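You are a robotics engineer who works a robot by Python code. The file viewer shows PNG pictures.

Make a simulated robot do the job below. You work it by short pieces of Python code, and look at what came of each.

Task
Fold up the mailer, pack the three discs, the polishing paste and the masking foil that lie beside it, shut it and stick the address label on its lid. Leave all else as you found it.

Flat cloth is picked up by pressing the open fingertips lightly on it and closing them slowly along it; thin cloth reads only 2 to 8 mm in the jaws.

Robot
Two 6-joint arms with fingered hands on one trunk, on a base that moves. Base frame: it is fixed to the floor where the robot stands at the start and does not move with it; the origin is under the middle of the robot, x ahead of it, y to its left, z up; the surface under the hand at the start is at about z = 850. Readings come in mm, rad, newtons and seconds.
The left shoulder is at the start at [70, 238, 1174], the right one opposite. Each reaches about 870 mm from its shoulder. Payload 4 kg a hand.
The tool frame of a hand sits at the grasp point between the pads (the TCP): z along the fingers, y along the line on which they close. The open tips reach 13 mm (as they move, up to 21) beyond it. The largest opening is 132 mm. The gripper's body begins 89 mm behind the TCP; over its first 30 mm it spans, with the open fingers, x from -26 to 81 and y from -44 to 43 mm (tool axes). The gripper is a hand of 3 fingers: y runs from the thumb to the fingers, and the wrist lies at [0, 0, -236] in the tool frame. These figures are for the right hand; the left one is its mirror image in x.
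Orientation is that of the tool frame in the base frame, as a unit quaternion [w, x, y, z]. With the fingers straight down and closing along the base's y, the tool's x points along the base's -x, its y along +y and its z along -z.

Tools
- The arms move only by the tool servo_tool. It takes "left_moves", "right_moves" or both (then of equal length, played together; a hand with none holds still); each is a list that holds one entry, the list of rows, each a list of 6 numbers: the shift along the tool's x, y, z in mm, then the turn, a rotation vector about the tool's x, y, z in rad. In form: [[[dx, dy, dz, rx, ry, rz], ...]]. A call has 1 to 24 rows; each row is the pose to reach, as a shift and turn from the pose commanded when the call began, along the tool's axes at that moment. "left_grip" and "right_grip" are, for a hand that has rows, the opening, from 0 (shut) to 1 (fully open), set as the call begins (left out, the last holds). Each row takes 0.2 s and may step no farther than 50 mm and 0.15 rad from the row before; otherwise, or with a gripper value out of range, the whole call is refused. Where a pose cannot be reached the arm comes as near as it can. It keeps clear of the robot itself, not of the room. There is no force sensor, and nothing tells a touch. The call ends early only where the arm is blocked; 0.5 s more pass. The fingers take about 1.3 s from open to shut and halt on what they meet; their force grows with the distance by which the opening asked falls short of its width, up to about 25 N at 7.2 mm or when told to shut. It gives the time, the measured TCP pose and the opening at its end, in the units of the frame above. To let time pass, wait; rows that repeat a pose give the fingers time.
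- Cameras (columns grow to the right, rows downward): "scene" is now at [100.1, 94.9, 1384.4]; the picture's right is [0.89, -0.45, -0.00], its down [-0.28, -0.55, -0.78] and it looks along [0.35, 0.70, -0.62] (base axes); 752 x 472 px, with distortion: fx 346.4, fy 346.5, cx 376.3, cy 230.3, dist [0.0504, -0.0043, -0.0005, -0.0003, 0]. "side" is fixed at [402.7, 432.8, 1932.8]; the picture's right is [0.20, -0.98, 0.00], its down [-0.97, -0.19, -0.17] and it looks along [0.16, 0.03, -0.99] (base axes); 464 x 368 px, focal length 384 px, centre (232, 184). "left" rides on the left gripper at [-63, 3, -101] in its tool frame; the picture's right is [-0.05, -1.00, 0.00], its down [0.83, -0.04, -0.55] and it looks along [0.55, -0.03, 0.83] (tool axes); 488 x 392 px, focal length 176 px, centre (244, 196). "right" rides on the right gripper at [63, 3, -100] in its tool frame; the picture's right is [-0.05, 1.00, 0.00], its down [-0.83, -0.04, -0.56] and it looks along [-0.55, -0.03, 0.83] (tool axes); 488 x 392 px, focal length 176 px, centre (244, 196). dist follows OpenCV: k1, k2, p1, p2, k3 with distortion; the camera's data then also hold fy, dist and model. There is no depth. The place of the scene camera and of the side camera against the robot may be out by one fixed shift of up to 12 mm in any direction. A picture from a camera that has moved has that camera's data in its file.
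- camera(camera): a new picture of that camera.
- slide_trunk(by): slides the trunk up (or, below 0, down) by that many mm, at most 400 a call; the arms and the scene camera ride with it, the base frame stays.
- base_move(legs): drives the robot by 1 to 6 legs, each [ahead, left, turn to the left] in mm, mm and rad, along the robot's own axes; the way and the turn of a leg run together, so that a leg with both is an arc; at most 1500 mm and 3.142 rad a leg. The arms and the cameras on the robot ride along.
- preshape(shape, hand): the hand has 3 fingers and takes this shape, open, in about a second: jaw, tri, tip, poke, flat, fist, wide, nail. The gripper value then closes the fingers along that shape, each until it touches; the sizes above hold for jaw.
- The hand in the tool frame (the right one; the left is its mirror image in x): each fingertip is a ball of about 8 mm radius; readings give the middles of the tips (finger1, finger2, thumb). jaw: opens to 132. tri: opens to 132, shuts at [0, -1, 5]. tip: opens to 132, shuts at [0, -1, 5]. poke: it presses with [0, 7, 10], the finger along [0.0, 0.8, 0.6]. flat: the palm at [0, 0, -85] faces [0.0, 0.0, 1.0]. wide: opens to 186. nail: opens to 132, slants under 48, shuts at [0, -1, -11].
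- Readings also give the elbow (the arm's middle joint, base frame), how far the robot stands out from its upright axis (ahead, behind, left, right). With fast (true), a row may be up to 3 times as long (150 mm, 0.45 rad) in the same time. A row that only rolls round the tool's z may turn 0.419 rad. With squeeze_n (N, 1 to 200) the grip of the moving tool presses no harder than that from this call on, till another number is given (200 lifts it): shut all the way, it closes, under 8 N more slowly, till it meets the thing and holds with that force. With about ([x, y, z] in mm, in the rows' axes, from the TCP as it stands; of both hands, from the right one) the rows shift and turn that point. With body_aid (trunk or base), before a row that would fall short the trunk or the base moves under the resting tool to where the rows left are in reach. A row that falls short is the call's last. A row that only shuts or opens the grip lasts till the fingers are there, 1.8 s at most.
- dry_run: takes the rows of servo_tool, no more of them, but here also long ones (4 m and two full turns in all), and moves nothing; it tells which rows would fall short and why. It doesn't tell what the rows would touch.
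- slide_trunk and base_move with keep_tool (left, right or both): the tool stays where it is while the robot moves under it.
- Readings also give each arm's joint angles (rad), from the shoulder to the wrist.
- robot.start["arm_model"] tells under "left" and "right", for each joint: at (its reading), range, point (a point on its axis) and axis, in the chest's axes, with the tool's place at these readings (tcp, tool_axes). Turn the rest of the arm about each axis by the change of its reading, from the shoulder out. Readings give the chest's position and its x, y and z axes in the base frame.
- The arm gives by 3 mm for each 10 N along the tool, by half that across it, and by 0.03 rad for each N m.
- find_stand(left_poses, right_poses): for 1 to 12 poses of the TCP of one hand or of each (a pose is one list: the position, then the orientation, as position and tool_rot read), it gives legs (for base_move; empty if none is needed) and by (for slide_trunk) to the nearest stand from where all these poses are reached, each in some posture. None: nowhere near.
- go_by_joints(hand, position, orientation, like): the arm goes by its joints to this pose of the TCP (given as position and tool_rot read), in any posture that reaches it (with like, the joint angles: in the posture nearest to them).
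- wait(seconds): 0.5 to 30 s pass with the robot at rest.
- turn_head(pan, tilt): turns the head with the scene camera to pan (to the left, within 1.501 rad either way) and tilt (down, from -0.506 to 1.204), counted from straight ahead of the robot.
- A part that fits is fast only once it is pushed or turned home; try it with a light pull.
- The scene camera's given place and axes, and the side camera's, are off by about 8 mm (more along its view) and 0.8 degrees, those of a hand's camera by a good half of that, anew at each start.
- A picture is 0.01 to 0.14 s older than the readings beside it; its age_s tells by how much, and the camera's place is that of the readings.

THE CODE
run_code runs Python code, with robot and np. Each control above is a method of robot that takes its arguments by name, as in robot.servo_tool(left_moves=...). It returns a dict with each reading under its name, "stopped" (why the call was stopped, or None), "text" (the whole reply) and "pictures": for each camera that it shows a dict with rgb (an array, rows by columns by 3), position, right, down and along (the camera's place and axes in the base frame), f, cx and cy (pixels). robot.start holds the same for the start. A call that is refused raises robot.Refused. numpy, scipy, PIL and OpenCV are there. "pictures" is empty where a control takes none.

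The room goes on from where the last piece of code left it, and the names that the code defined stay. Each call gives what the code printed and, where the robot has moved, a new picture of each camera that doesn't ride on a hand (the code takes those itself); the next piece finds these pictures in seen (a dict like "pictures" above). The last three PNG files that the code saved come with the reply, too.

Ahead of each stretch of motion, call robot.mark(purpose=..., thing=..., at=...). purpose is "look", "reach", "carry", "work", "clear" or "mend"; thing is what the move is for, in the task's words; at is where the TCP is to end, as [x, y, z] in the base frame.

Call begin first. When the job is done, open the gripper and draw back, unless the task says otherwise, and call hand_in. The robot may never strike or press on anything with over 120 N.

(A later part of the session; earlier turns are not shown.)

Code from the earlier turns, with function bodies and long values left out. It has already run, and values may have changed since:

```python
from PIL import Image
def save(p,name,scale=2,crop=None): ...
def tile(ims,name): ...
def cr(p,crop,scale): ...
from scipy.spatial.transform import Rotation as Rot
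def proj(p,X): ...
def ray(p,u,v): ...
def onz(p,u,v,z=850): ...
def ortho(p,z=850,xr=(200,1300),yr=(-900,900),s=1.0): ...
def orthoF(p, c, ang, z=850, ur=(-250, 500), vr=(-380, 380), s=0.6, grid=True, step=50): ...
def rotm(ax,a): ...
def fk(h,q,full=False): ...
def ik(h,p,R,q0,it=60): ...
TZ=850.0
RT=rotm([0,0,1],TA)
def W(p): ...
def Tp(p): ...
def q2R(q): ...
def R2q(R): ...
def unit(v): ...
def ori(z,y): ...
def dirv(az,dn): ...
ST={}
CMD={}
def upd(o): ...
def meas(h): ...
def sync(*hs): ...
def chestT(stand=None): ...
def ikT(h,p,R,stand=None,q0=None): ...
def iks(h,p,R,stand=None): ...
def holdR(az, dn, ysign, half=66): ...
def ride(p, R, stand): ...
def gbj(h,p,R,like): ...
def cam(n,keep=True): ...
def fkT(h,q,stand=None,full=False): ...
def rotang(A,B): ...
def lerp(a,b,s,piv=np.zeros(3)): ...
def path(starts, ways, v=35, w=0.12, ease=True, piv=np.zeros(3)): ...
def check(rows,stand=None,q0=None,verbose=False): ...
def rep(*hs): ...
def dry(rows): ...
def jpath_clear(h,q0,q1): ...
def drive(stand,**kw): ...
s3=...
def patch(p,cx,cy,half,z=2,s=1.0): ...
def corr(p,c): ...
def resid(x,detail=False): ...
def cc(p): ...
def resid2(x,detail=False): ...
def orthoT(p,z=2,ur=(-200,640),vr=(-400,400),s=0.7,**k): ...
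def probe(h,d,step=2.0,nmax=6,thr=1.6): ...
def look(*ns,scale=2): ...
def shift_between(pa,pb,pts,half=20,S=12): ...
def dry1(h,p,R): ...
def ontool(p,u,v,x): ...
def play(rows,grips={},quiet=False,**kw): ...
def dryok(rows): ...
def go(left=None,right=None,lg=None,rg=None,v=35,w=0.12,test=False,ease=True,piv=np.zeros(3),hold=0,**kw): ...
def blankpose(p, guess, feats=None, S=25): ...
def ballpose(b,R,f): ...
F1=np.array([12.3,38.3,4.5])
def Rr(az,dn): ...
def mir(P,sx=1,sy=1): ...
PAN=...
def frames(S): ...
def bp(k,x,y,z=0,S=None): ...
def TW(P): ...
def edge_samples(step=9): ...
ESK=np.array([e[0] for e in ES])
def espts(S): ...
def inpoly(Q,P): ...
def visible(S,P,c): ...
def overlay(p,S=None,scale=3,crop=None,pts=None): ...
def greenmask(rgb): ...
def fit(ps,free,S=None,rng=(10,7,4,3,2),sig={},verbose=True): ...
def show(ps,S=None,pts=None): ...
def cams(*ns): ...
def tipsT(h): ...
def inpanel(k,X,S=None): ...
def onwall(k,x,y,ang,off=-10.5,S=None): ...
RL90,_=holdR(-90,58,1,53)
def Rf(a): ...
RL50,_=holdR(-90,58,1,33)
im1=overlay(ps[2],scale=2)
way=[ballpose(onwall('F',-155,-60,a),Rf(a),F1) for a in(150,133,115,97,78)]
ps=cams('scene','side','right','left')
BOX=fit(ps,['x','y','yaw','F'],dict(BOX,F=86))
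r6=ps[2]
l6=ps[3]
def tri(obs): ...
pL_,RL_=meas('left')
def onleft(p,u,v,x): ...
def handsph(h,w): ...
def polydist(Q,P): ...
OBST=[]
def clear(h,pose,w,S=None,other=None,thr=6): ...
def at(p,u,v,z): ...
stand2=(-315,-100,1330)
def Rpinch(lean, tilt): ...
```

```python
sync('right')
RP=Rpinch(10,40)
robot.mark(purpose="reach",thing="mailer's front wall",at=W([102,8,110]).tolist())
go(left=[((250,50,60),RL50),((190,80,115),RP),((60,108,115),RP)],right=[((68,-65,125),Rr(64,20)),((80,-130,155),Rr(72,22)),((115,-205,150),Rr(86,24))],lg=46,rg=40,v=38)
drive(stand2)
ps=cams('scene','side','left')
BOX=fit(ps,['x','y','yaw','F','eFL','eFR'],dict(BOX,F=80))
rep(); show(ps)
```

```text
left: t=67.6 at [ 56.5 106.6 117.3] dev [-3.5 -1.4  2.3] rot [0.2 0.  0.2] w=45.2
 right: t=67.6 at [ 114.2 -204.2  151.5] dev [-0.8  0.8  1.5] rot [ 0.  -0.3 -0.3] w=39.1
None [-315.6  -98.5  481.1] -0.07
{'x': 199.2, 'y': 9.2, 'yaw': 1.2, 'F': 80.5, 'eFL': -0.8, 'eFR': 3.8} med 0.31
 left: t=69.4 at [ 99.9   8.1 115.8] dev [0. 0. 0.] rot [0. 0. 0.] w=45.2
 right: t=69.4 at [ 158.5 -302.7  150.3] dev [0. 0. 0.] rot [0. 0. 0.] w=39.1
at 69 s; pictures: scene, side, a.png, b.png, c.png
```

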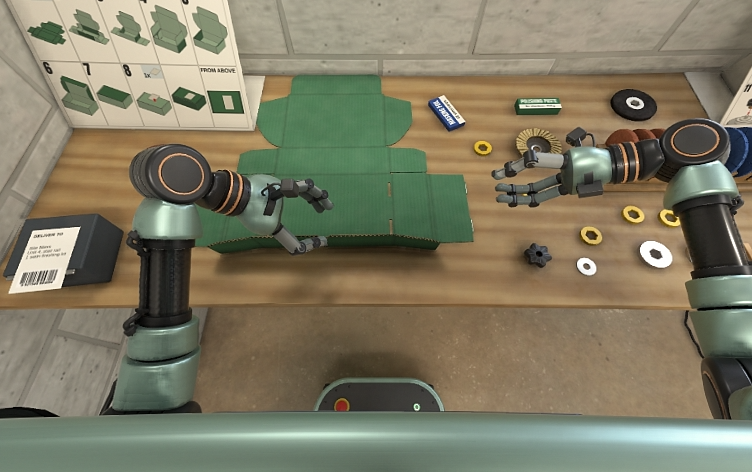

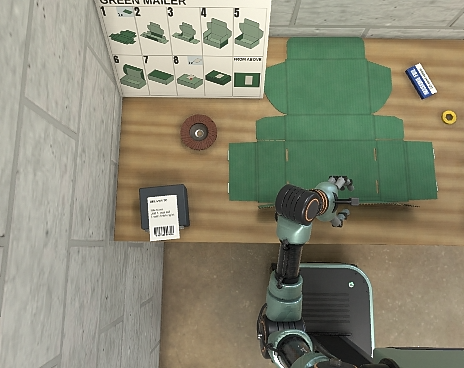

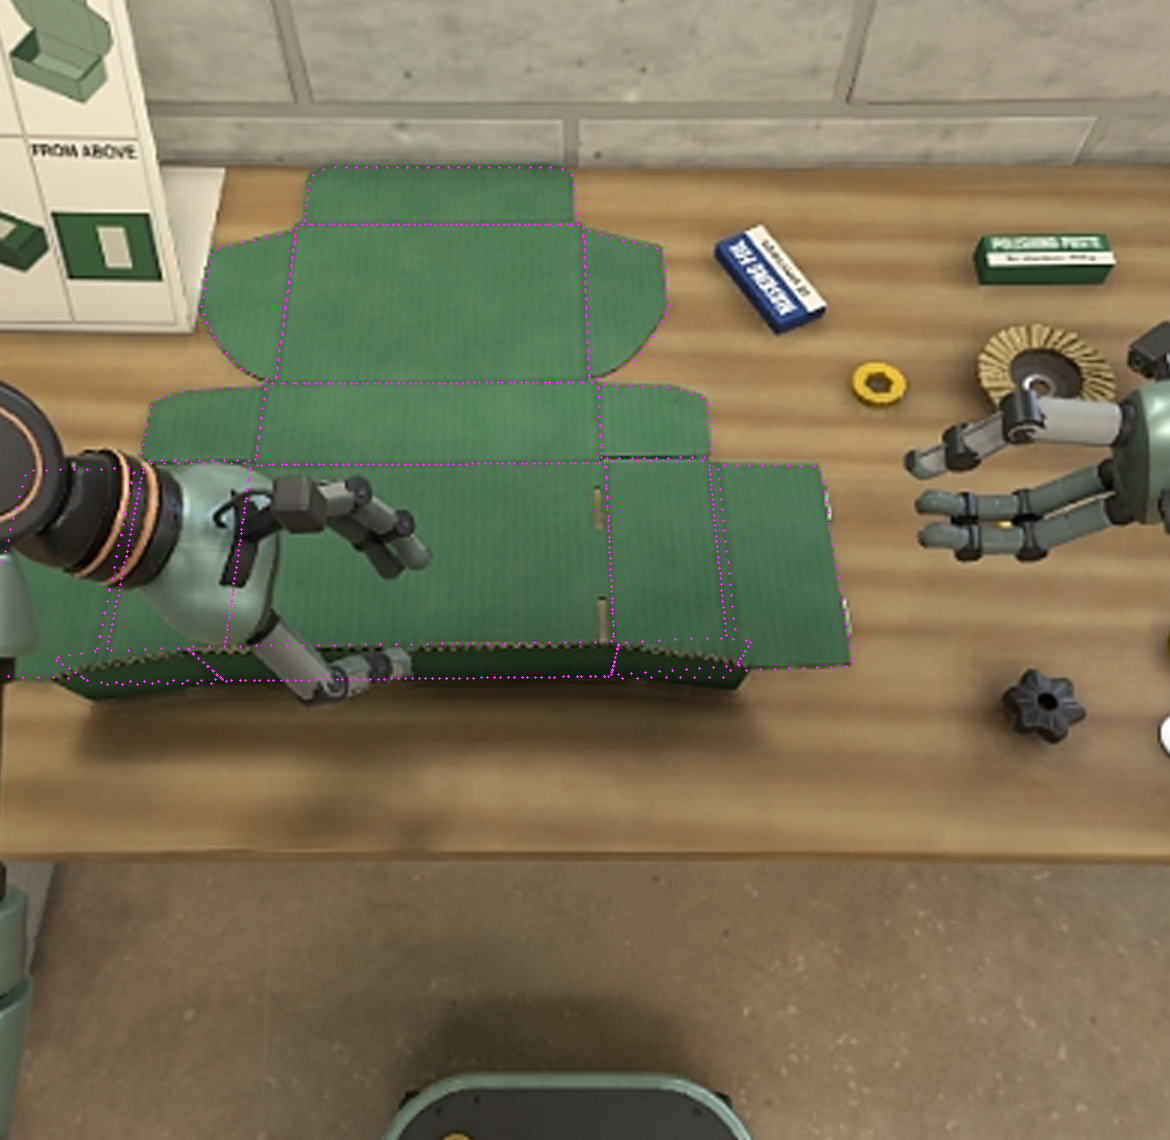

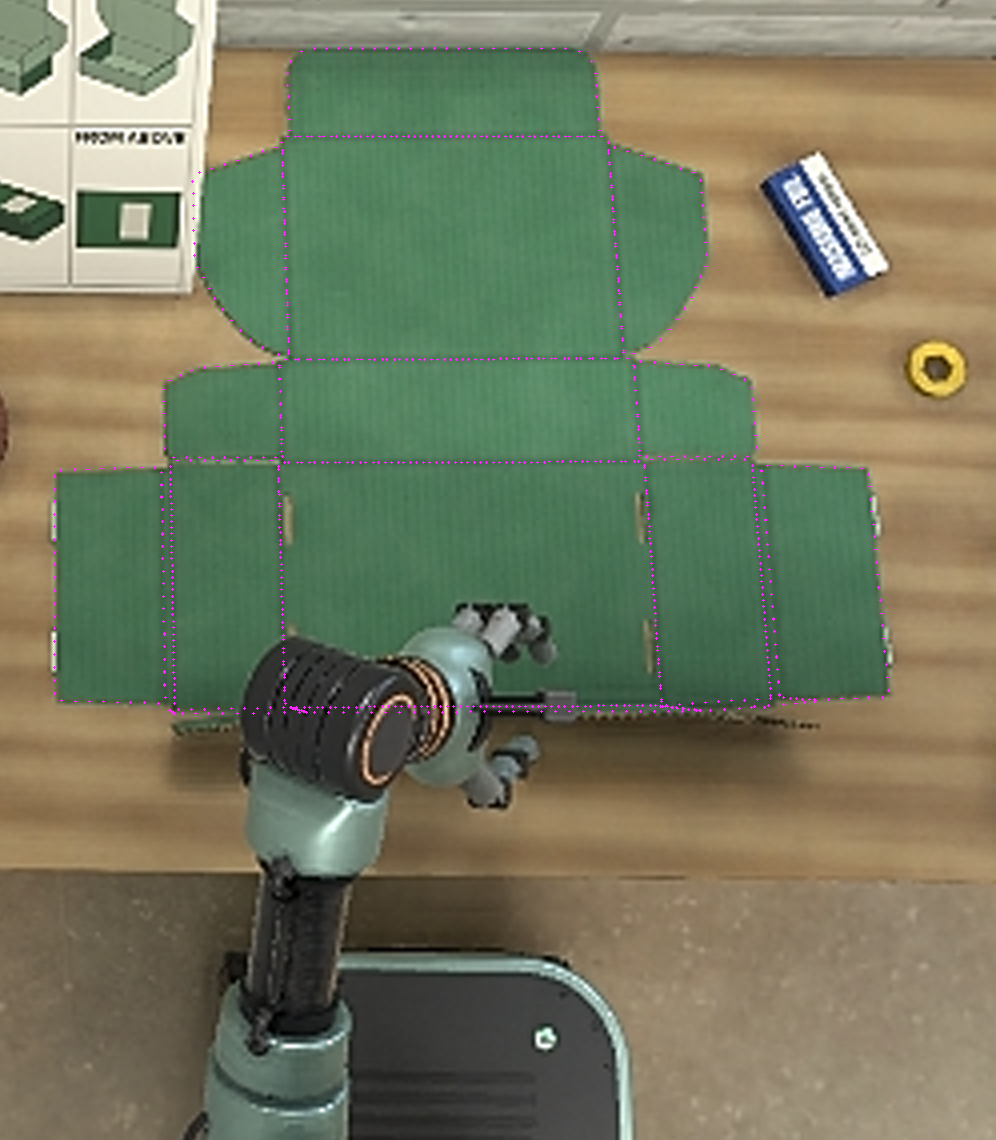

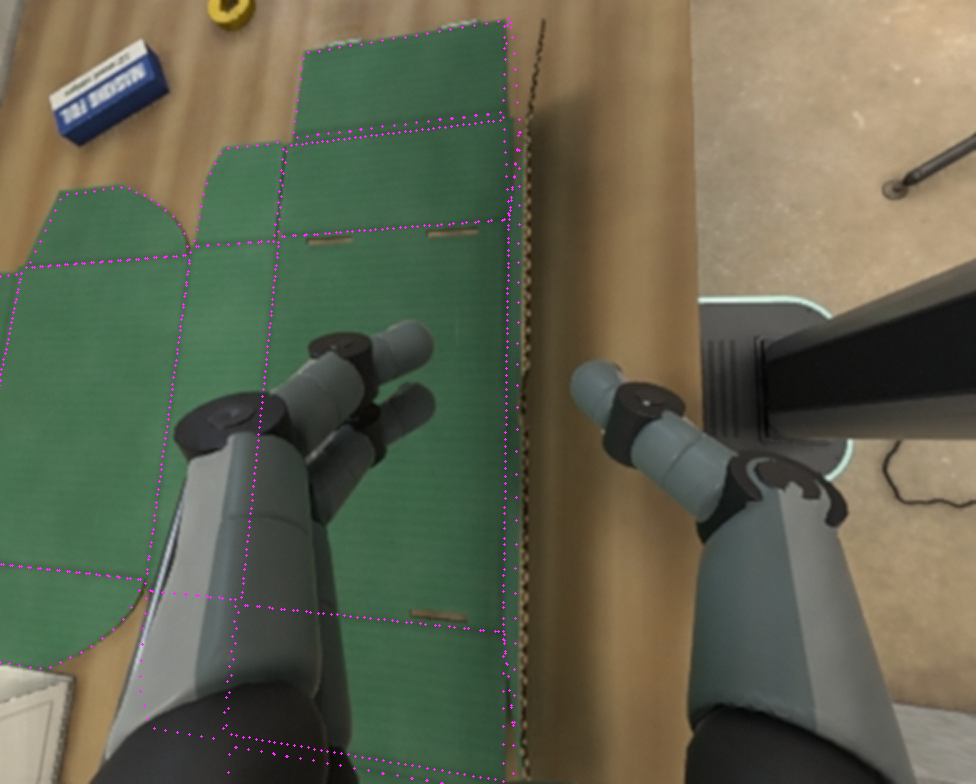

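```python
BOX.update(F=79,eFL=-8,eFR=-8,z=1.7,pitch=0,roll=0)
def clear(h,pose,w,S=None,other=None,thr=6):
    P,r,nm=handsph(h,w); X=pose[0]+P@pose[1].T; out=[]
    for k,(t,R) in frames(S or BOX).items():
        d=polydist((X-t)@R,PAN[k][3])-r-1.2; i=d.argmin()
        if d[i]<thr: out.append((k,nm[i],round(float(d[i]),1)))
    d=np.hypot(np.maximum(-6-X[:,0],0),np.maximum(X[:,2]-0.5,0))-r; i=d.argmin()
    if d[i]<thr: out.append(('table',nm[i],round(float(d[i]),1)))
    for n,x,y,rad,ht in OBST:
        d=np.hypot(np.maximum(np.hypot(X[:,0]-x,X[:,1]-y)-rad,0),np.maximum(X[:,2]-ht,0))-r; i=d.argmin()
        if d[i]<thr+6: out.append((n,nm[i],round(float(d[i]),1)))
    if other:
        P2,r2,n2=handsph('left' if h=='right' else 'right',other[1]); X2=other[0][0]+P2@other[0][1].T
        d=np.linalg.norm(X[:,None]-X2[None],axis=2)-r[:,None]-r2[None]; i,j=np.unravel_index(d.argmin(),d.shape)
        if d[i,j]<thr+10: out.append(('other '+n2[j],nm[i],round(float(d[i,j]),1)))
    return out
Ry=rotm([0,0,1],np.radians(BOX['yaw']))
pP=bp('F',-141,2); RP=Ry@Rpinch(11,40); print(pP,clear('left',(pP,RP),5))
robot.mark(purpose="reach",thing="mailer's front wall",at=W(pP).tolist())
go(left=[(pP+[-4,0,30],RP),(pP,RP)],lg=24,v=20)
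def grip(h,w,**kw): 
    o=play({h:[CMD[h]]},{h:w},quiet=True,**kw); print(h,'width',ST[h+'_width'],ST[h+'_fingertips'],'t',ST['t']); return o
grip('left',0)
d=np.array([95-BOX['x'],-8-BOX['y'],0])
robot.mark(purpose="work",thing="mailer (draw it near and tilt it)",at=W(pP+d+[5,0,70]).tolist())
RP0=Rpinch(11,40)
go(left=[(pP+[-12,-4,6],RP),(pP+d*0.6+[0,0,18],RP0),(pP+d+[3,0,42],RP0),(pP+d+[6,0,70],Rpinch(9,42))],v=18)
ps=cams('scene','side','right')
S=dict(BOX,x=98,y=-8,yaw=0,pitch=12,z=50,B=8,lid=4,F=68)
BOX=fit(ps,['x','y','z','yaw','pitch','roll','F','B','lid','tuck','oL','oR'],S,rng=(16,12,8,5,3,2),sig=dict(tuck=4,oL=4,oR=4)); show(ps)
```

```text
[100.26074958   9.20068735  52.74461354] [('F', 'f1tip', -0.9)]
 left: t=70.8 at [99.2  9.8 53.9] dev [-1.   0.6  1.2] rot [-0.   0.1 -0. ] w=23.8
left width 1.3 [[-12.2, 5.4, 3.5], [12.1, 6.7, 5.0], [0.4, -8.2, 2.4]] t 72.5
 left: t=74.7 at [  2.2  -5.1 124.4] dev [0.2 2.9 1.7] rot [ 0.1  0.3 -0.1] w=1.5
{'x': 94.7, 'y': -10.0, 'z': 58.9, 'yaw': -0.9, 'pitch': 9.4, 'roll': -0.1, 'F': 77.6, 'B': 0.3, 'lid': 2.0, 'tuck': -1.8, 'oL': -0.3, 'oR': -1.0} med 0.28
at 75 s; pictures: scene, side, a.png, b.png, c.png
```

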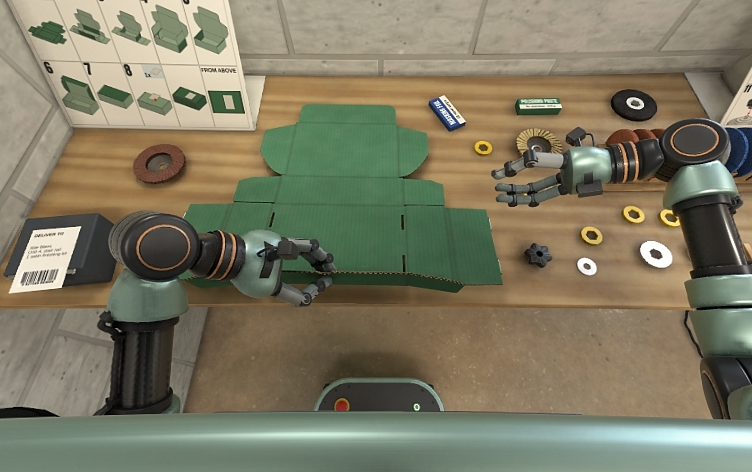

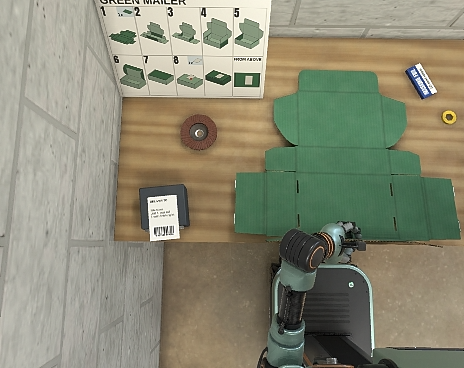

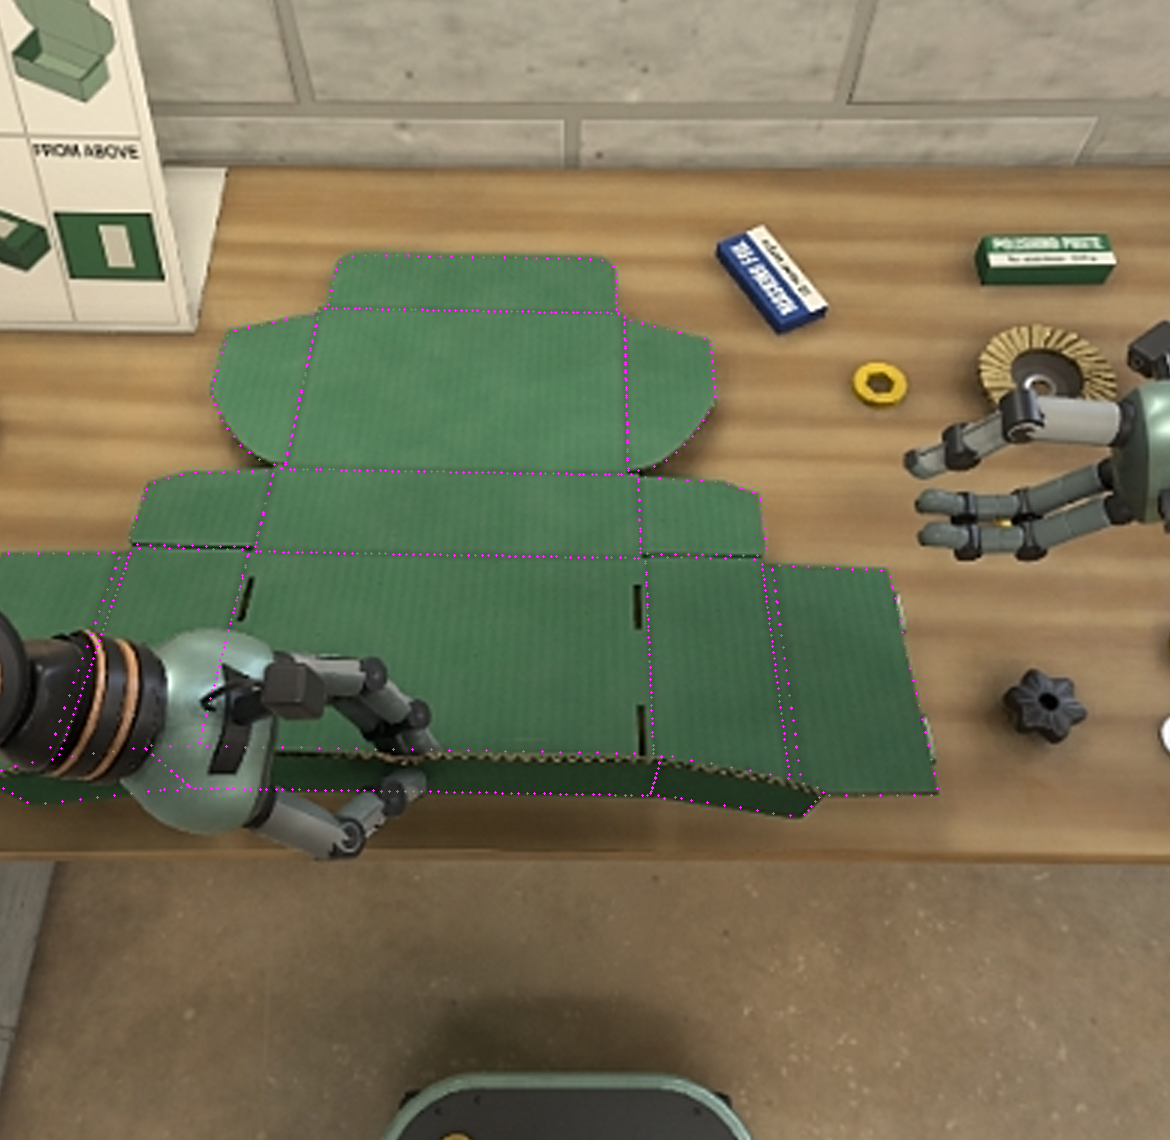

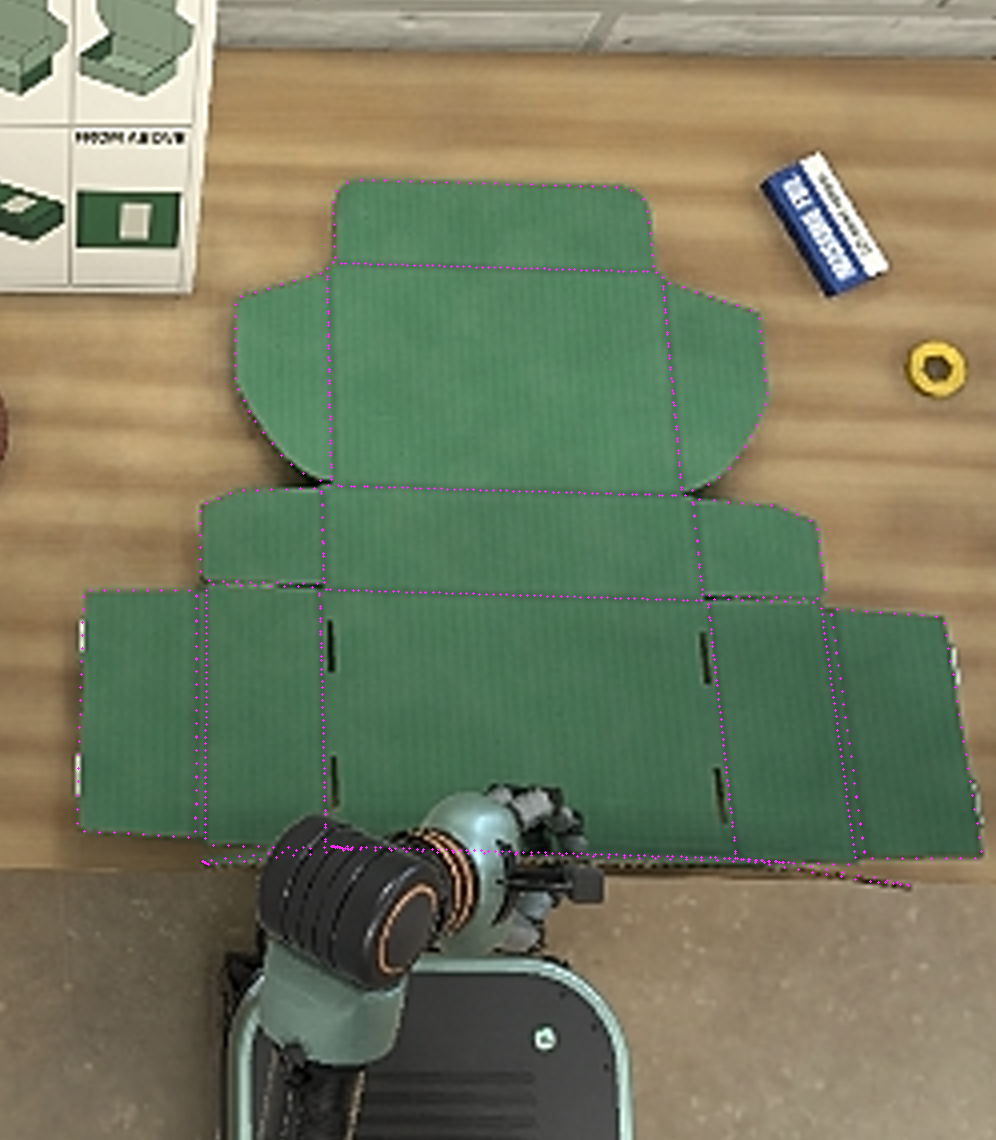

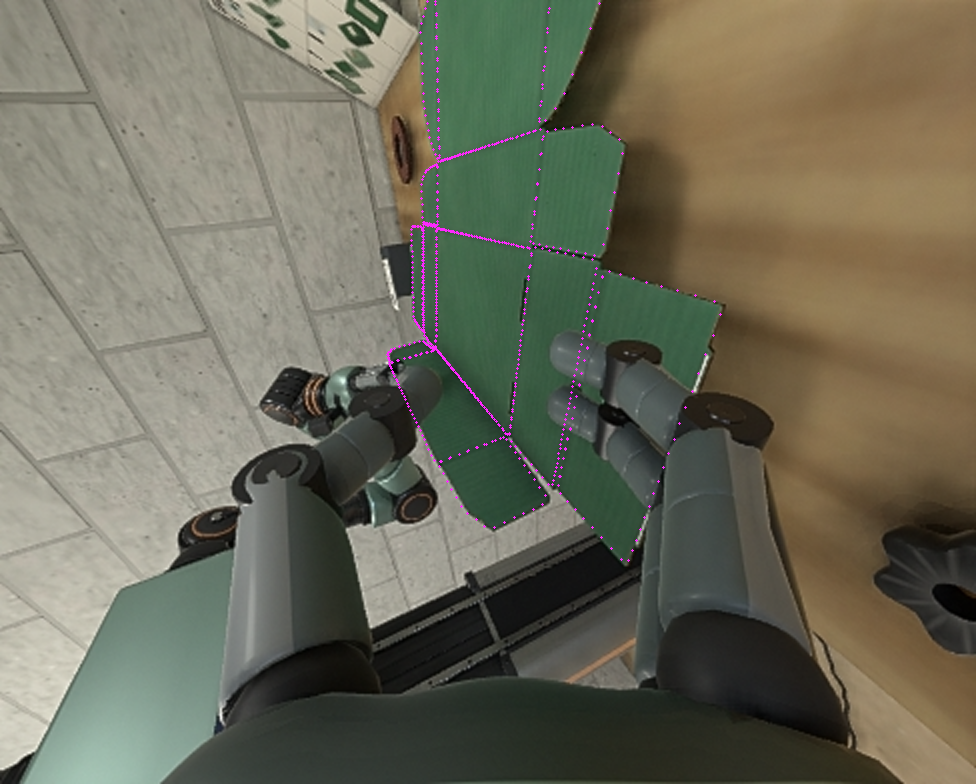

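```python
def fork(S,beta,gam,w,rad=53,lat=-123,gap=0.):
    t,R=frames(S)['B']; b,g=np.radians([beta,gam])
    Rh=R@ori([-np.sin(b)*np.cos(g),np.cos(b)*np.cos(g),-np.sin(g)],[0,0,-1])
    tip=np.array([0,w/2+8,4.5]); return (t+R@np.array([89+rad,lat,-9.4-gap])-Rh@tip,Rh)
def moved(S,Rd,piv,d):
    t,R=frames(S)['base']; t2=piv+Rd@(t-piv)+d; y,p,r=Rot.from_matrix(Rd@R).as_euler('ZYX',degrees=True)
    return dict(S,x=t2[0],y=t2[1],z=t2[2],yaw=y,pitch=p,roll=r)
def lowest(S):
    P,_=espts(S); i=P[:,2].argmin(); return ESK[i],P[i].round(1)
pl,Rl=CMD['left']
for roll,pit in((-6,-2.0),):
    Rd=rotm([1,0,0],np.radians(roll))@rotm([0,1,0],np.radians(pit)); S2=moved(BOX,Rd,pl,np.array([0,0,8.])); print(lowest(S2),bp('B',142,-130,0,S2))
for g in(4,8,12):
  for lat in(-230,-180,-150,-123):
    ps_=fork(S2,0,g,22,lat=lat,gap=2); print(g,lat,ps_[0].round(0),clear('right',ps_,22,S2,thr=4))
Sf=dict(BOX,z=1.7,pitch=0,roll=0,x=96,lid=0,tuck=0,oL=0,oR=0)
for th,b,g in((30,0,14),(45,4,10),(60,10,8),(75,14,6),(90,18,4),(105,20,0),(120,22,-5),(135,24,-10)):
    S=dict(Sf,B=th,eBR=g*0.5); q=fork(S,b,g,16); print(th,q[0].round(0),clear('right',q,16,S,thr=4),iks('right',*q)[:1])
```

```text
(np.str_('tuck'), array([508.3,  78.1,  14.9])) [ 235.75582916 -149.60791673   66.68800118]
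4 -230 [ 235. -251.   85.] []
4 -180 [ 236. -202.   80.] [('eBR', 'f1tip', 2.0)]
4 -150 [ 236. -172.   77.] [('eBR', 'f1tip', 2.0)]
4 -123 [ 237. -145.   74.] [('B', 'f1tip', 2.0), ('eBR', 'palm', -1.3)]
8 -230 [ 235. -250.   85.] []
8 -180 [ 236. -200.   80.] [('eBR', 'f1tip', 2.0)]
8 -150 [ 236. -170.   77.] [('eBR', 'f1tip', 2.0)]
8 -123 [ 237. -144.   74.] [('B', 'f1tip', 2.0), ('eBR', 'palm', -3.1)]
12 -230 [ 235. -249.   85.] []
12 -180 [ 236. -199.   80.] [('eBR', 'f1tip', 2.0)]
12 -150 [ 236. -169.   77.] [('eBR', 'f1tip', 2.0)]
12 -123 [ 237. -142.   74.] [('B', 'f1tip', 2.0), ('eBR', 'f22', -3.7)]
30 [ 225. -135.   34.] [('B', 'f1tip', -0.1), ('eBR', 'palm', -3.6), ('table', 'f22', -11.0)] [[0.37, 0.05, 0.0, 0.94, 1.44, -1.42, 0.8]]
45 [ 216. -137.   44.] [('B', 'f1tip', -0.1), ('eBR', 'palm', -2.6), ('table', 'f22', 1.4)] [[0.38, 0.06, 0.0, 0.93, 1.47, -1.48, 0.53]]
60 [ 204. -137.   51.] [('B', 'f2tip', -0.1), ('eBR', 'palm', 0.2)] [[0.34, 0.06, 0.0, 1.05, 1.41, -1.51, 0.34]]
75 [ 190. -137.   55.] [('B', 'f2tip', -0.1), ('eBR', 'f2tip', 0.8)] [[0.28, 0.06, 0.0, 1.18, 1.37, -1.51, 0.15]]
90 [ 176. -137.   56.] [('B', 'f2tip', -0.1), ('eBR', 'f2tip', 0.5)] [[0.2, 0.06, 0.0, 1.33, 1.31, -1.49, -0.04]]
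105 [ 163. -138.   53.] [('B', 'f1tip', -0.1), ('eBR', 'f2tip', 0.4), ('wR', 'cam', 1.5)] [[0.13, 0.06, 0.0, 1.42, 1.29, -1.47, -0.26]]
120 [ 150. -139.   46.] [('B', 'f1tip', -0.1), ('eBR', 'f2tip', 0.3), ('wR', 'cam', -2.3)] [[0.08, 0.05, 0.0, 1.49, 1.24, -1.45, -0.48]]
135 [ 140. -140.   37.] [('B', 'f1tip', -0.1), ('eBR', 'f2tip', 0.2), ('wR', 'cam', 1.1)] [[0.01, 0.04, 0.0, 1.58, 1.19, -1.4, -0.7]]
at 75 s; pictures: none, as the robot has not moved
```

```python
S2=moved(BOX,rotm([1,0,0],np.radians(-6))@rotm([0,1,0],np.radians(-0.6)),pl,np.array([0,0,8.]))
pre=fork(S2,0,6,26,lat=-240,gap=3)
robot.mark(purpose="reach",thing="mailer's back wall",at=W(fork(S2,0,6,26,lat=-128)[0]).tolist())
wayR=[(np.array([225,-300,125.]),Rr(89,18)),pre]
rows=path(CMD,{'right':wayR}); print([clear('right',q,30,S2) for q in rows['right']])
go(left=[(pl+[0,0,4],rotm([1,0,0],np.radians(-3))@Rl),(pl+[0,0,8],rotm([1,0,0],np.radians(-6))@Rl)],right=wayR,rg=26,v=25)
ps=cams('scene','side','right')
BOX=fit(ps,['x','y','z','yaw','pitch','roll','F','B','lid','tuck','oL','oR','eBR'],S2,sig=dict(tuck=4,oL=4,oR=4,eBR=4)); show([ps[0],ps[2]]); print(inpanel('B',tipsT('right')),bp('B',142,-130))
```

```text
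[[], [], [], [], []]
 left: t=76.5 at [  2.4  -7.3 131.9] dev [0.4 0.7 1.2] rot [0.1 0.3 0.1] w=1.4
 right: t=76.5 at [ 233.8 -258.9   82.1] dev [0.3 2.  0.3] rot [ 0.2 -0.1  0.1] w=25.1
{'x': 94.6, 'y': -14.9, 'z': 67.8, 'yaw': -0.9, 'pitch': 8.3, 'roll': -4.8, 'F': 79.4, 'B': -4.1, 'lid': 5.8, 'tuck': -1.3, 'oL': -2.0, 'oR': 3.7, 'eBR': -1.2} med 0.31
[[ 152.3 -241.8   -2.3]
 [ 128.1 -241.1   -4.5]
 [ 136.8 -237.3   39.5]] [ 234.02691009 -146.90424168   54.27172836]
at 76 s; pictures: scene, side, a.png, b.png
```

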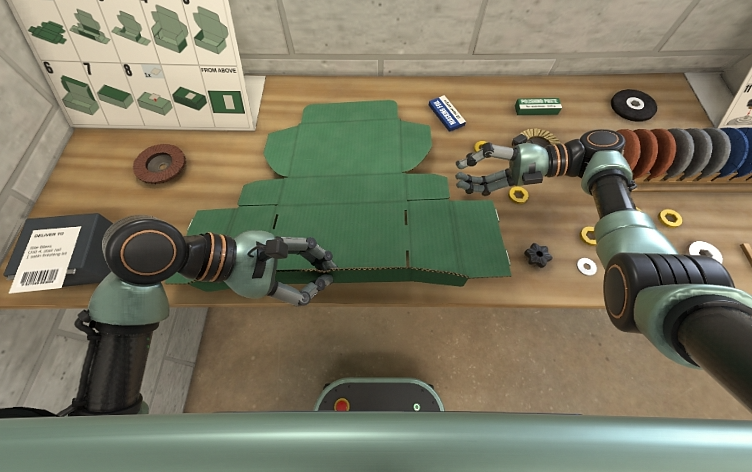

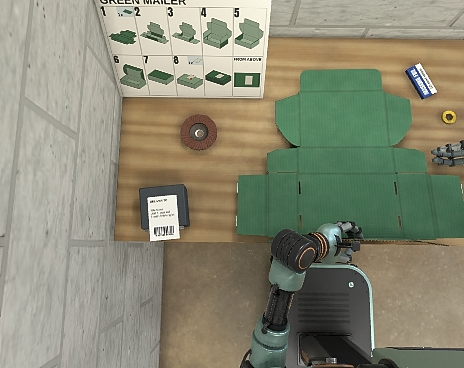

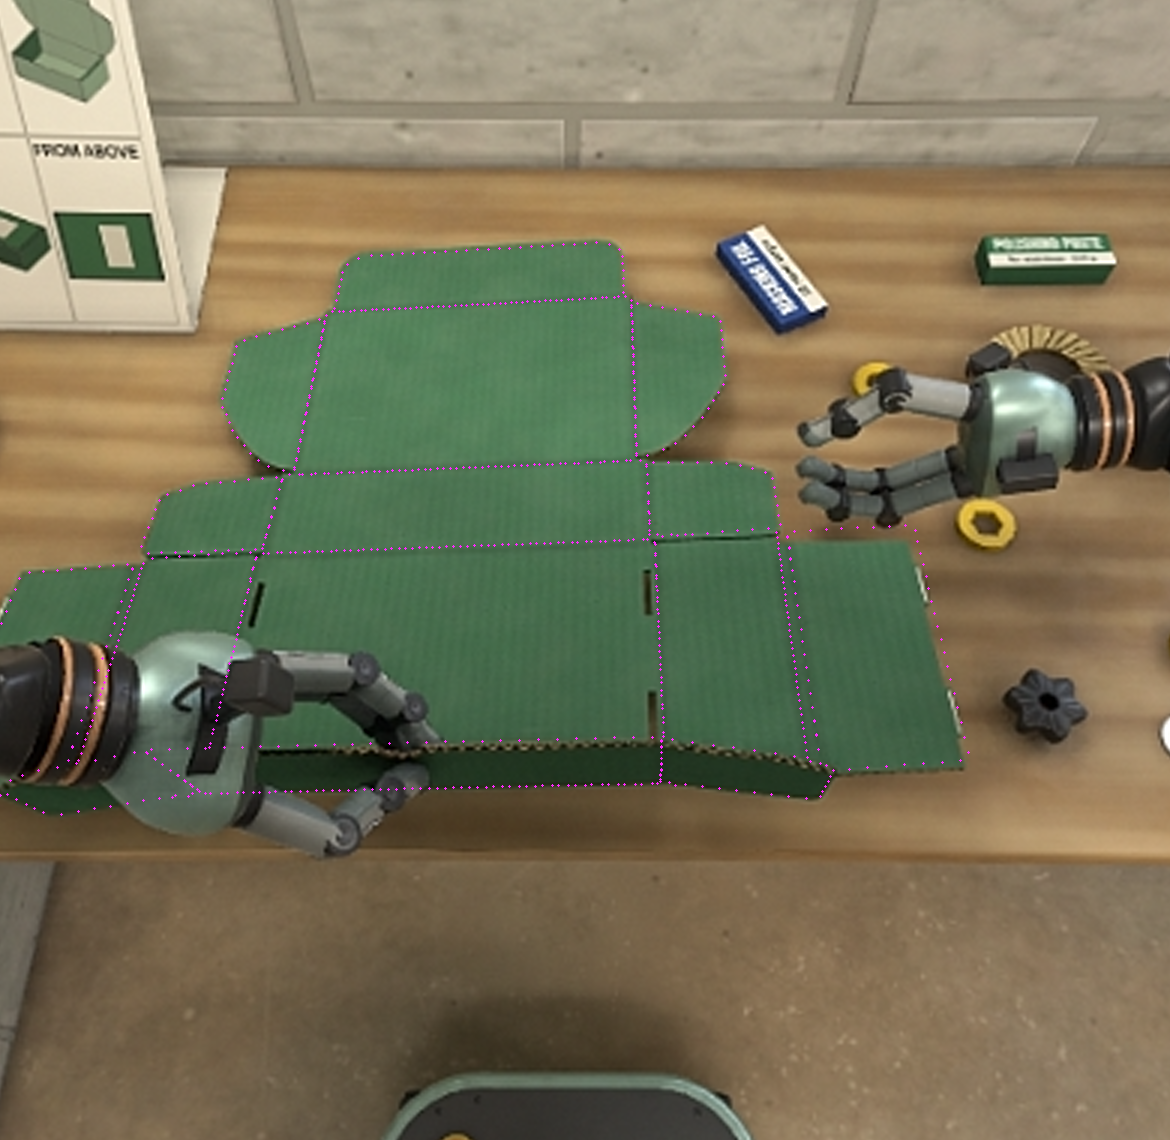

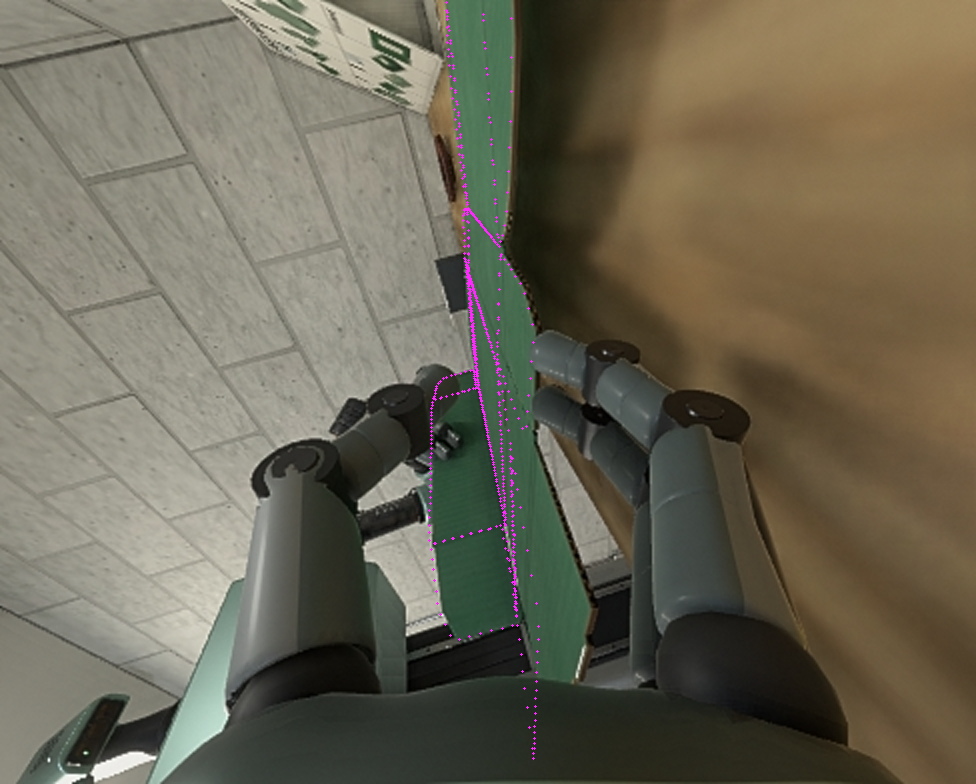

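```python
S=dict(BOX,B=0,lid=1,tuck=0,oL=0,oR=0,eBR=0,pitch=9.5)
BOX=fit(ps,['x','y','z','yaw','pitch','roll','F','B','lid'],S,sig=dict(B=0.7,lid=1)); print(inpanel('B',tipsT('right')),bp('B',142,-130))
a=fork(BOX,0,8,26,lat=-232,gap=6); b=fork(BOX,0,8,26,lat=-128,gap=4)
print(clear('right',a,26),clear('right',b,26))
go(right=[a,b],v=20)
ps=cams('scene','side','right')
BOX=fit(ps,['x','y','z','yaw','pitch','roll','F','B','lid'],sig=dict(B=0.7,lid=1)); show([ps[0],ps[2]]); print(inpanel('B',tipsT('right')),bp('B',142,-130))
```

```text
{'x': 94.9, 'y': -15.4, 'z': 65.4, 'yaw': -1.0, 'pitch': 10.4, 'roll': -4.7, 'F': 76.6, 'B': 2.2, 'lid': 1.0} med 0.29
[[ 151.2 -241.6   -1. ]
 [ 126.9 -240.9   -1.3]
 [ 138.9 -237.    41.8]] [ 234.54858221 -147.29589517   52.37448088]
[] [('B', 'f1tip', 4.0), ('eBR', 'palm', 1.6)]
 right: t=79.3 at [ 234.6 -145.5   60.7] dev [-1.1  0.7  0.4] rot [-0.1  0.2 -0.2] w=25.1
{'x': 94.9, 'y': -16.2, 'z': 65.6, 'yaw': -0.9, 'pitch': 9.9, 'roll': -5.1, 'F': 77.0, 'B': 1.6, 'lid': 1.2} med 0.3
[[ 153.3 -126.4  -14.7]
 [ 129.  -125.9  -15. ]
 [ 140.8 -121.5   28.1]] [ 235.04582366 -147.69379889   54.09933965]
at 79 s; pictures: scene, side, a.png, b.png
```

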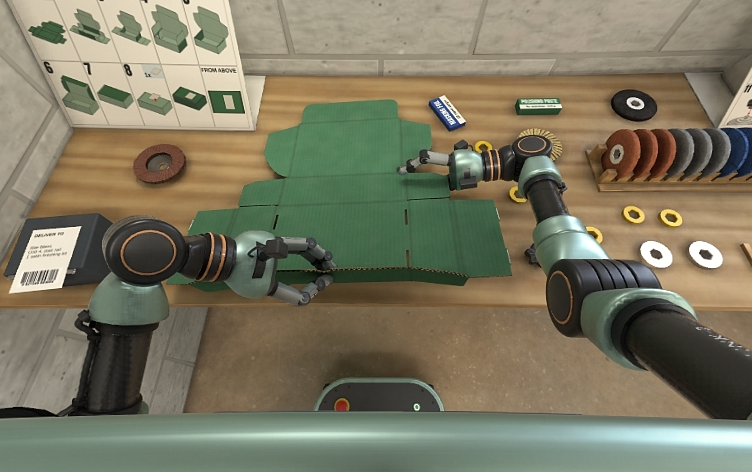

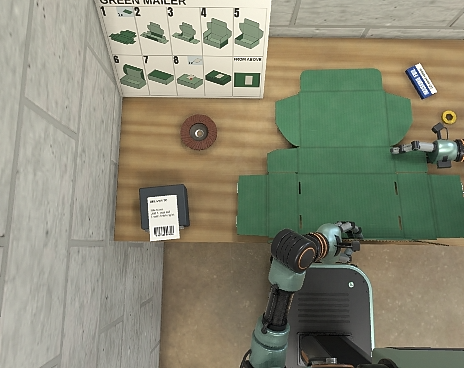

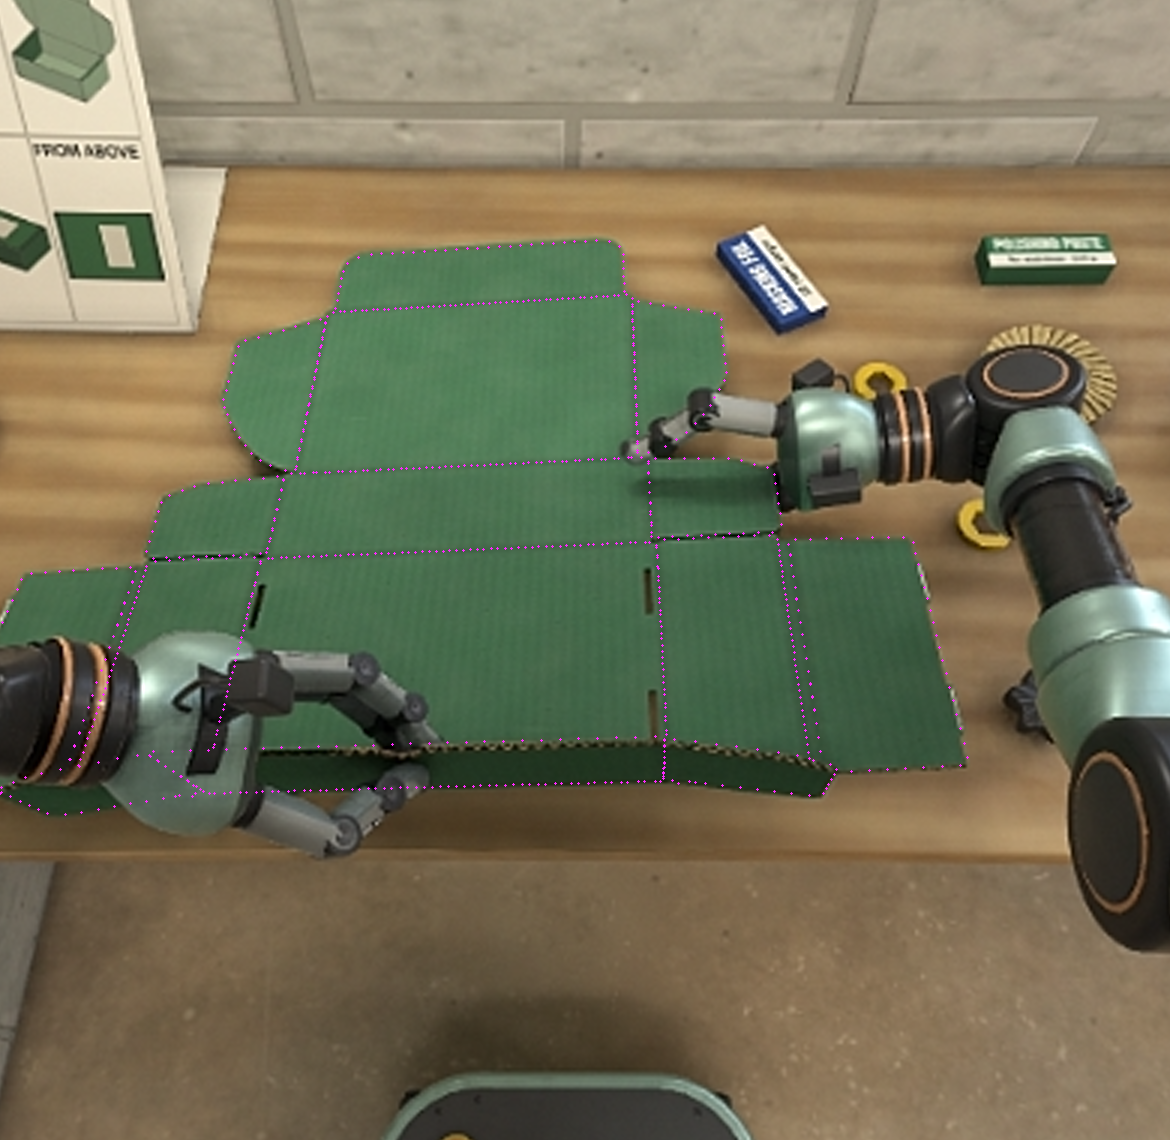

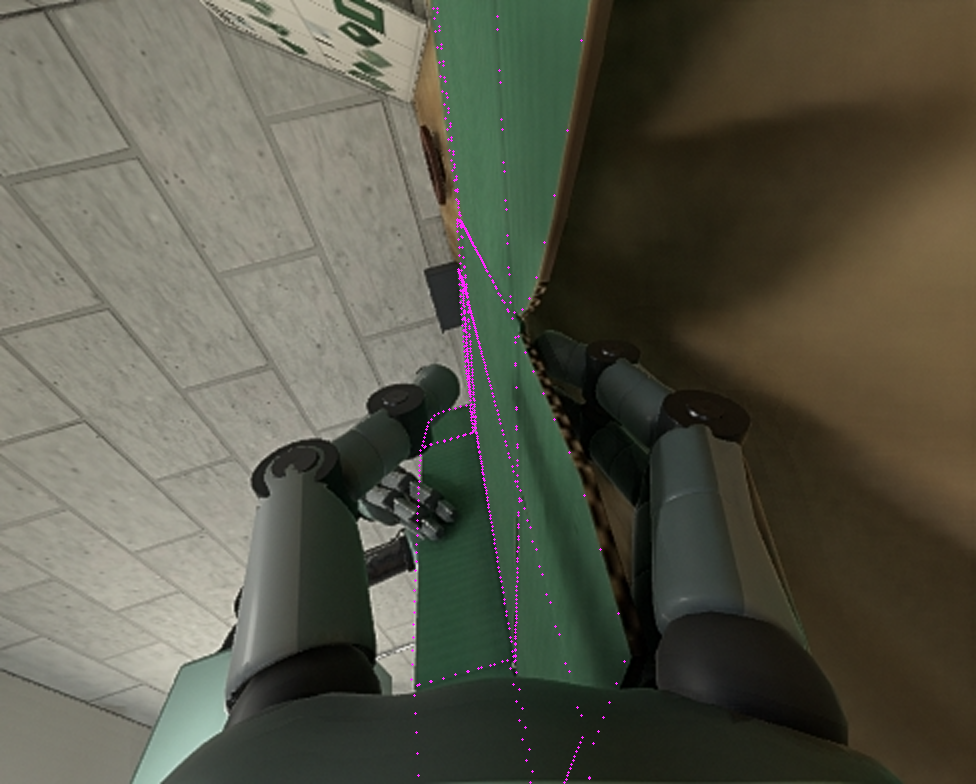

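```python
tm=tipsT('right')[:2].mean(0); loc=inpanel('B',tm)
S3=dict(BOX,pitch=0,roll=-6.3,B=0,lid=0); d=tm-bp('B',loc[0],loc[1],-9.4,S3); S3.update(x=S3['x']+d[0],y=S3['y']+d[1],z=S3['z']+d[2]); print({k:round(S3[k],1) for k in('x','y','z')},lowest(S3))
def carry(pose,Sa,Sb,k):
    ta,Ra=frames(Sa)[k]; tb,Rb=frames(Sb)[k]; return (tb+Rb@Ra.T@(pose[0]-ta),Rb@Ra.T@pose[1])
Lp=carry(CMD['left'],BOX,S3,'F'); Rp=fork(S3,0,8,26,rad=loc[0]-89,lat=loc[1]); print(Lp[0],Rp[0],clear('right',Rp,26,S3))
robot.mark(purpose="work",thing="mailer's back wall",at=W(Lp[0]).tolist())
go(left=[Lp],right=[Rp],v=10,w=0.05)
grip('left',24)
RH,hzH=holdR(-90,46,1,66); print(hzH)
ph=bp('base',-6,-48,0,S3)+[0,0,hzH+14]
robot.mark(purpose="reach",thing="mailer's base",at=W(ph).tolist())
up=CMD['left'][1][:,1]; upv=unit(np.cross(up,[0,1,0])); upv*=np.sign(upv[2])
go(left=[(Lp[0]+upv*44,Lp[1])],v=25,ease=False)
way=[(np.array([55,ph[1]*0.6,150.]),RH),(np.array([ph[0],ph[1],135.]),RH),(ph,RH)]
rows=path(CMD,{'left':way}); print([clear('left',q,min(116,24+14*i),S3) for i,q in enumerate(rows['left'])])
go(left=way,lg=116,v=22)
ps=cams('scene','side','right','left')
BOX=fit(ps,['x','y','z','yaw','pitch','roll','F','B','lid'],S3,sig=dict(B=0.7,lid=1)); show([ps[0],ps[2]]); print(inpanel('B',tipsT('right')),inpanel('base',tipsT('left')))
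```

```text
{'x': np.float64(92.8), 'y': np.float64(-16.7), 'z': np.float64(34.7)} (np.str_('iL'), array([176.1, 275.4,   2.4]))
[-9.78343427 -7.29894479 82.82693403] [ 232.04946764 -144.28840702   60.7034882 ] [('B', 'f2tip', -0.0), ('eBR', 'f22', -1.4)]
 left: t=81.7 at [-9.1 -7.  83.7] dev [0.6 0.3 0.9] rot [0.2 0.1 0. ] w=1.5
 right: t=81.7 at [ 231.2 -143.4   62.1] dev [-0.9  0.9  1.4] rot [-0.1  0.3  0.3] w=26.8
left width 24.2 [[-12.1, 19.9, 5.1], [11.4, 20.0, 5.0], [0.4, -21.2, 3.7]] t 83.1
15.421843559241841
 left: t=83.9 at [-23.9  -5.4 124.9] dev [0.1 1.9 0.4] rot [0.1 0.2 0.1] w=24.0
[[], [], [], [], [], [], []]
left hand would fall short: row 7, 8, 9, 10 (row 7: the arm would meet the robot's body; short by 20.0 mm and 0.0 rad; another posture of the arm reaches the last pose; with body_aid the robot looks for a place from which the rows are in reach)
left fingertips at the last pose, as now bent (base frame): [[598.0, 101.0, 927.0], [595.0, 118.0, 910.0], [556.0, 103.0, 916.0]]
 check left: n=10 err=0.2 margin=0.01 jump=0.20 end=[-0.04, -0.17, 0.0, 1.95, 0.62, -1.8, 0.14]
Traceback (most recent call last):
  File "code49", line 17, in <module>
    go(left=way,lg=116,v=22)
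    ~~^^^^^^^^^^^^^^^^^^^^^^
  File "code28", line 29, in go
    if not ok: raise RuntimeError('not reachable')
               ^^^^^^^^^^^^^^^^^^^^^^^^^^^^^^^^^^^
RuntimeError: not reachable
at 84 s; pictures: scene, side
```

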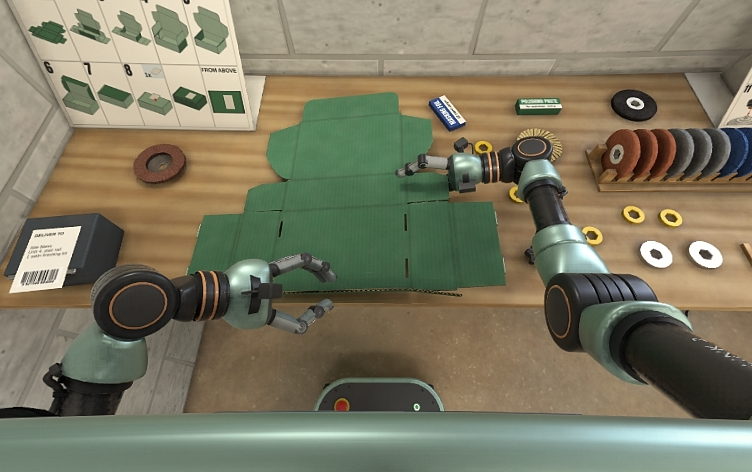

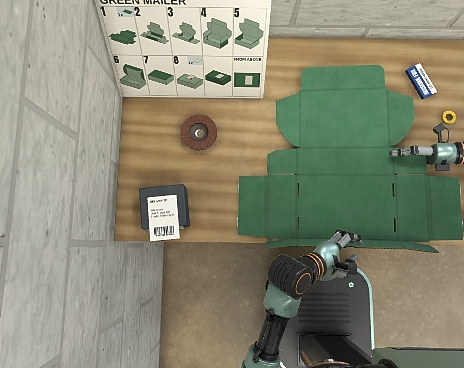

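```python
ps=cams('scene','side','right','left')
BOX=fit(ps,['x','y','z','yaw','pitch','roll','F','B','lid'],S3,sig=dict(B=0.7,lid=1)); print(inpanel('B',tipsT('right')))
RH,hzH=holdR(-90,45,1,66)
ph=bp('base',-6,-36,0)+[0,0,hzH+12]; print(ph)
way=[(np.array([30,-15,135.]),lerp(CMD['left'],(ph,RH),0.6)[1]),(np.array([ph[0],-32,118.]),RH),(ph,RH)]
rows=path(CMD,{'left':way},22); print([clear('left',q,min(116,24+10*i)) for i,q in enumerate(rows['left'])])
go(left=way,lg=116,v=22)
ps=cams('scene','side','right','left')
BOX=fit(ps,['x','y','z','yaw','pitch','roll','F','B','lid'],sig=dict(B=0.7,lid=1)); show([ps[0],ps[2]]); print(inpanel('B',tipsT('right')),inpanel('base',tipsT('left')))
```

```text
{'x': 94.5, 'y': -17.6, 'z': 33.1, 'yaw': -0.7, 'pitch': 0.3, 'roll': -7.5, 'F': 74.4, 'B': 0.2, 'lid': -2.1} med 0.35
[[ 150.5 -124.3   -8.4]
 [ 125.3 -124.1   -8.8]
 [ 138.2 -120.3   34.5]]
[ 88.11990321 -53.2247815   65.30895723]
[[], [('F', 'thtip', 2.9)], [], [], [], [], [], [], []]
 left: t=86.2 at [ 84.7 -52.8  69.1] dev [-3.4  0.4  3.8] rot [ 0.   2.1 -0.7] w=118.8
{'x': 93.0, 'y': -20.5, 'z': 35.1, 'yaw': -4.9, 'pitch': 8.3, 'roll': -10.9, 'F': 64.1, 'B': 19.0, 'lid': -15.0} med 0.53
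[[ 157.9 -114.1  -17.2]
 [ 133.5 -115.   -12.1]
 [ 152.7 -113.1   27.3]] [[ 54.5 -49.1  40. ]
 [ 56.  -29.4  27. ]
 [-87.9 -42.2  11. ]]
at 86 s; pictures: scene, side, a.png, b.png
```

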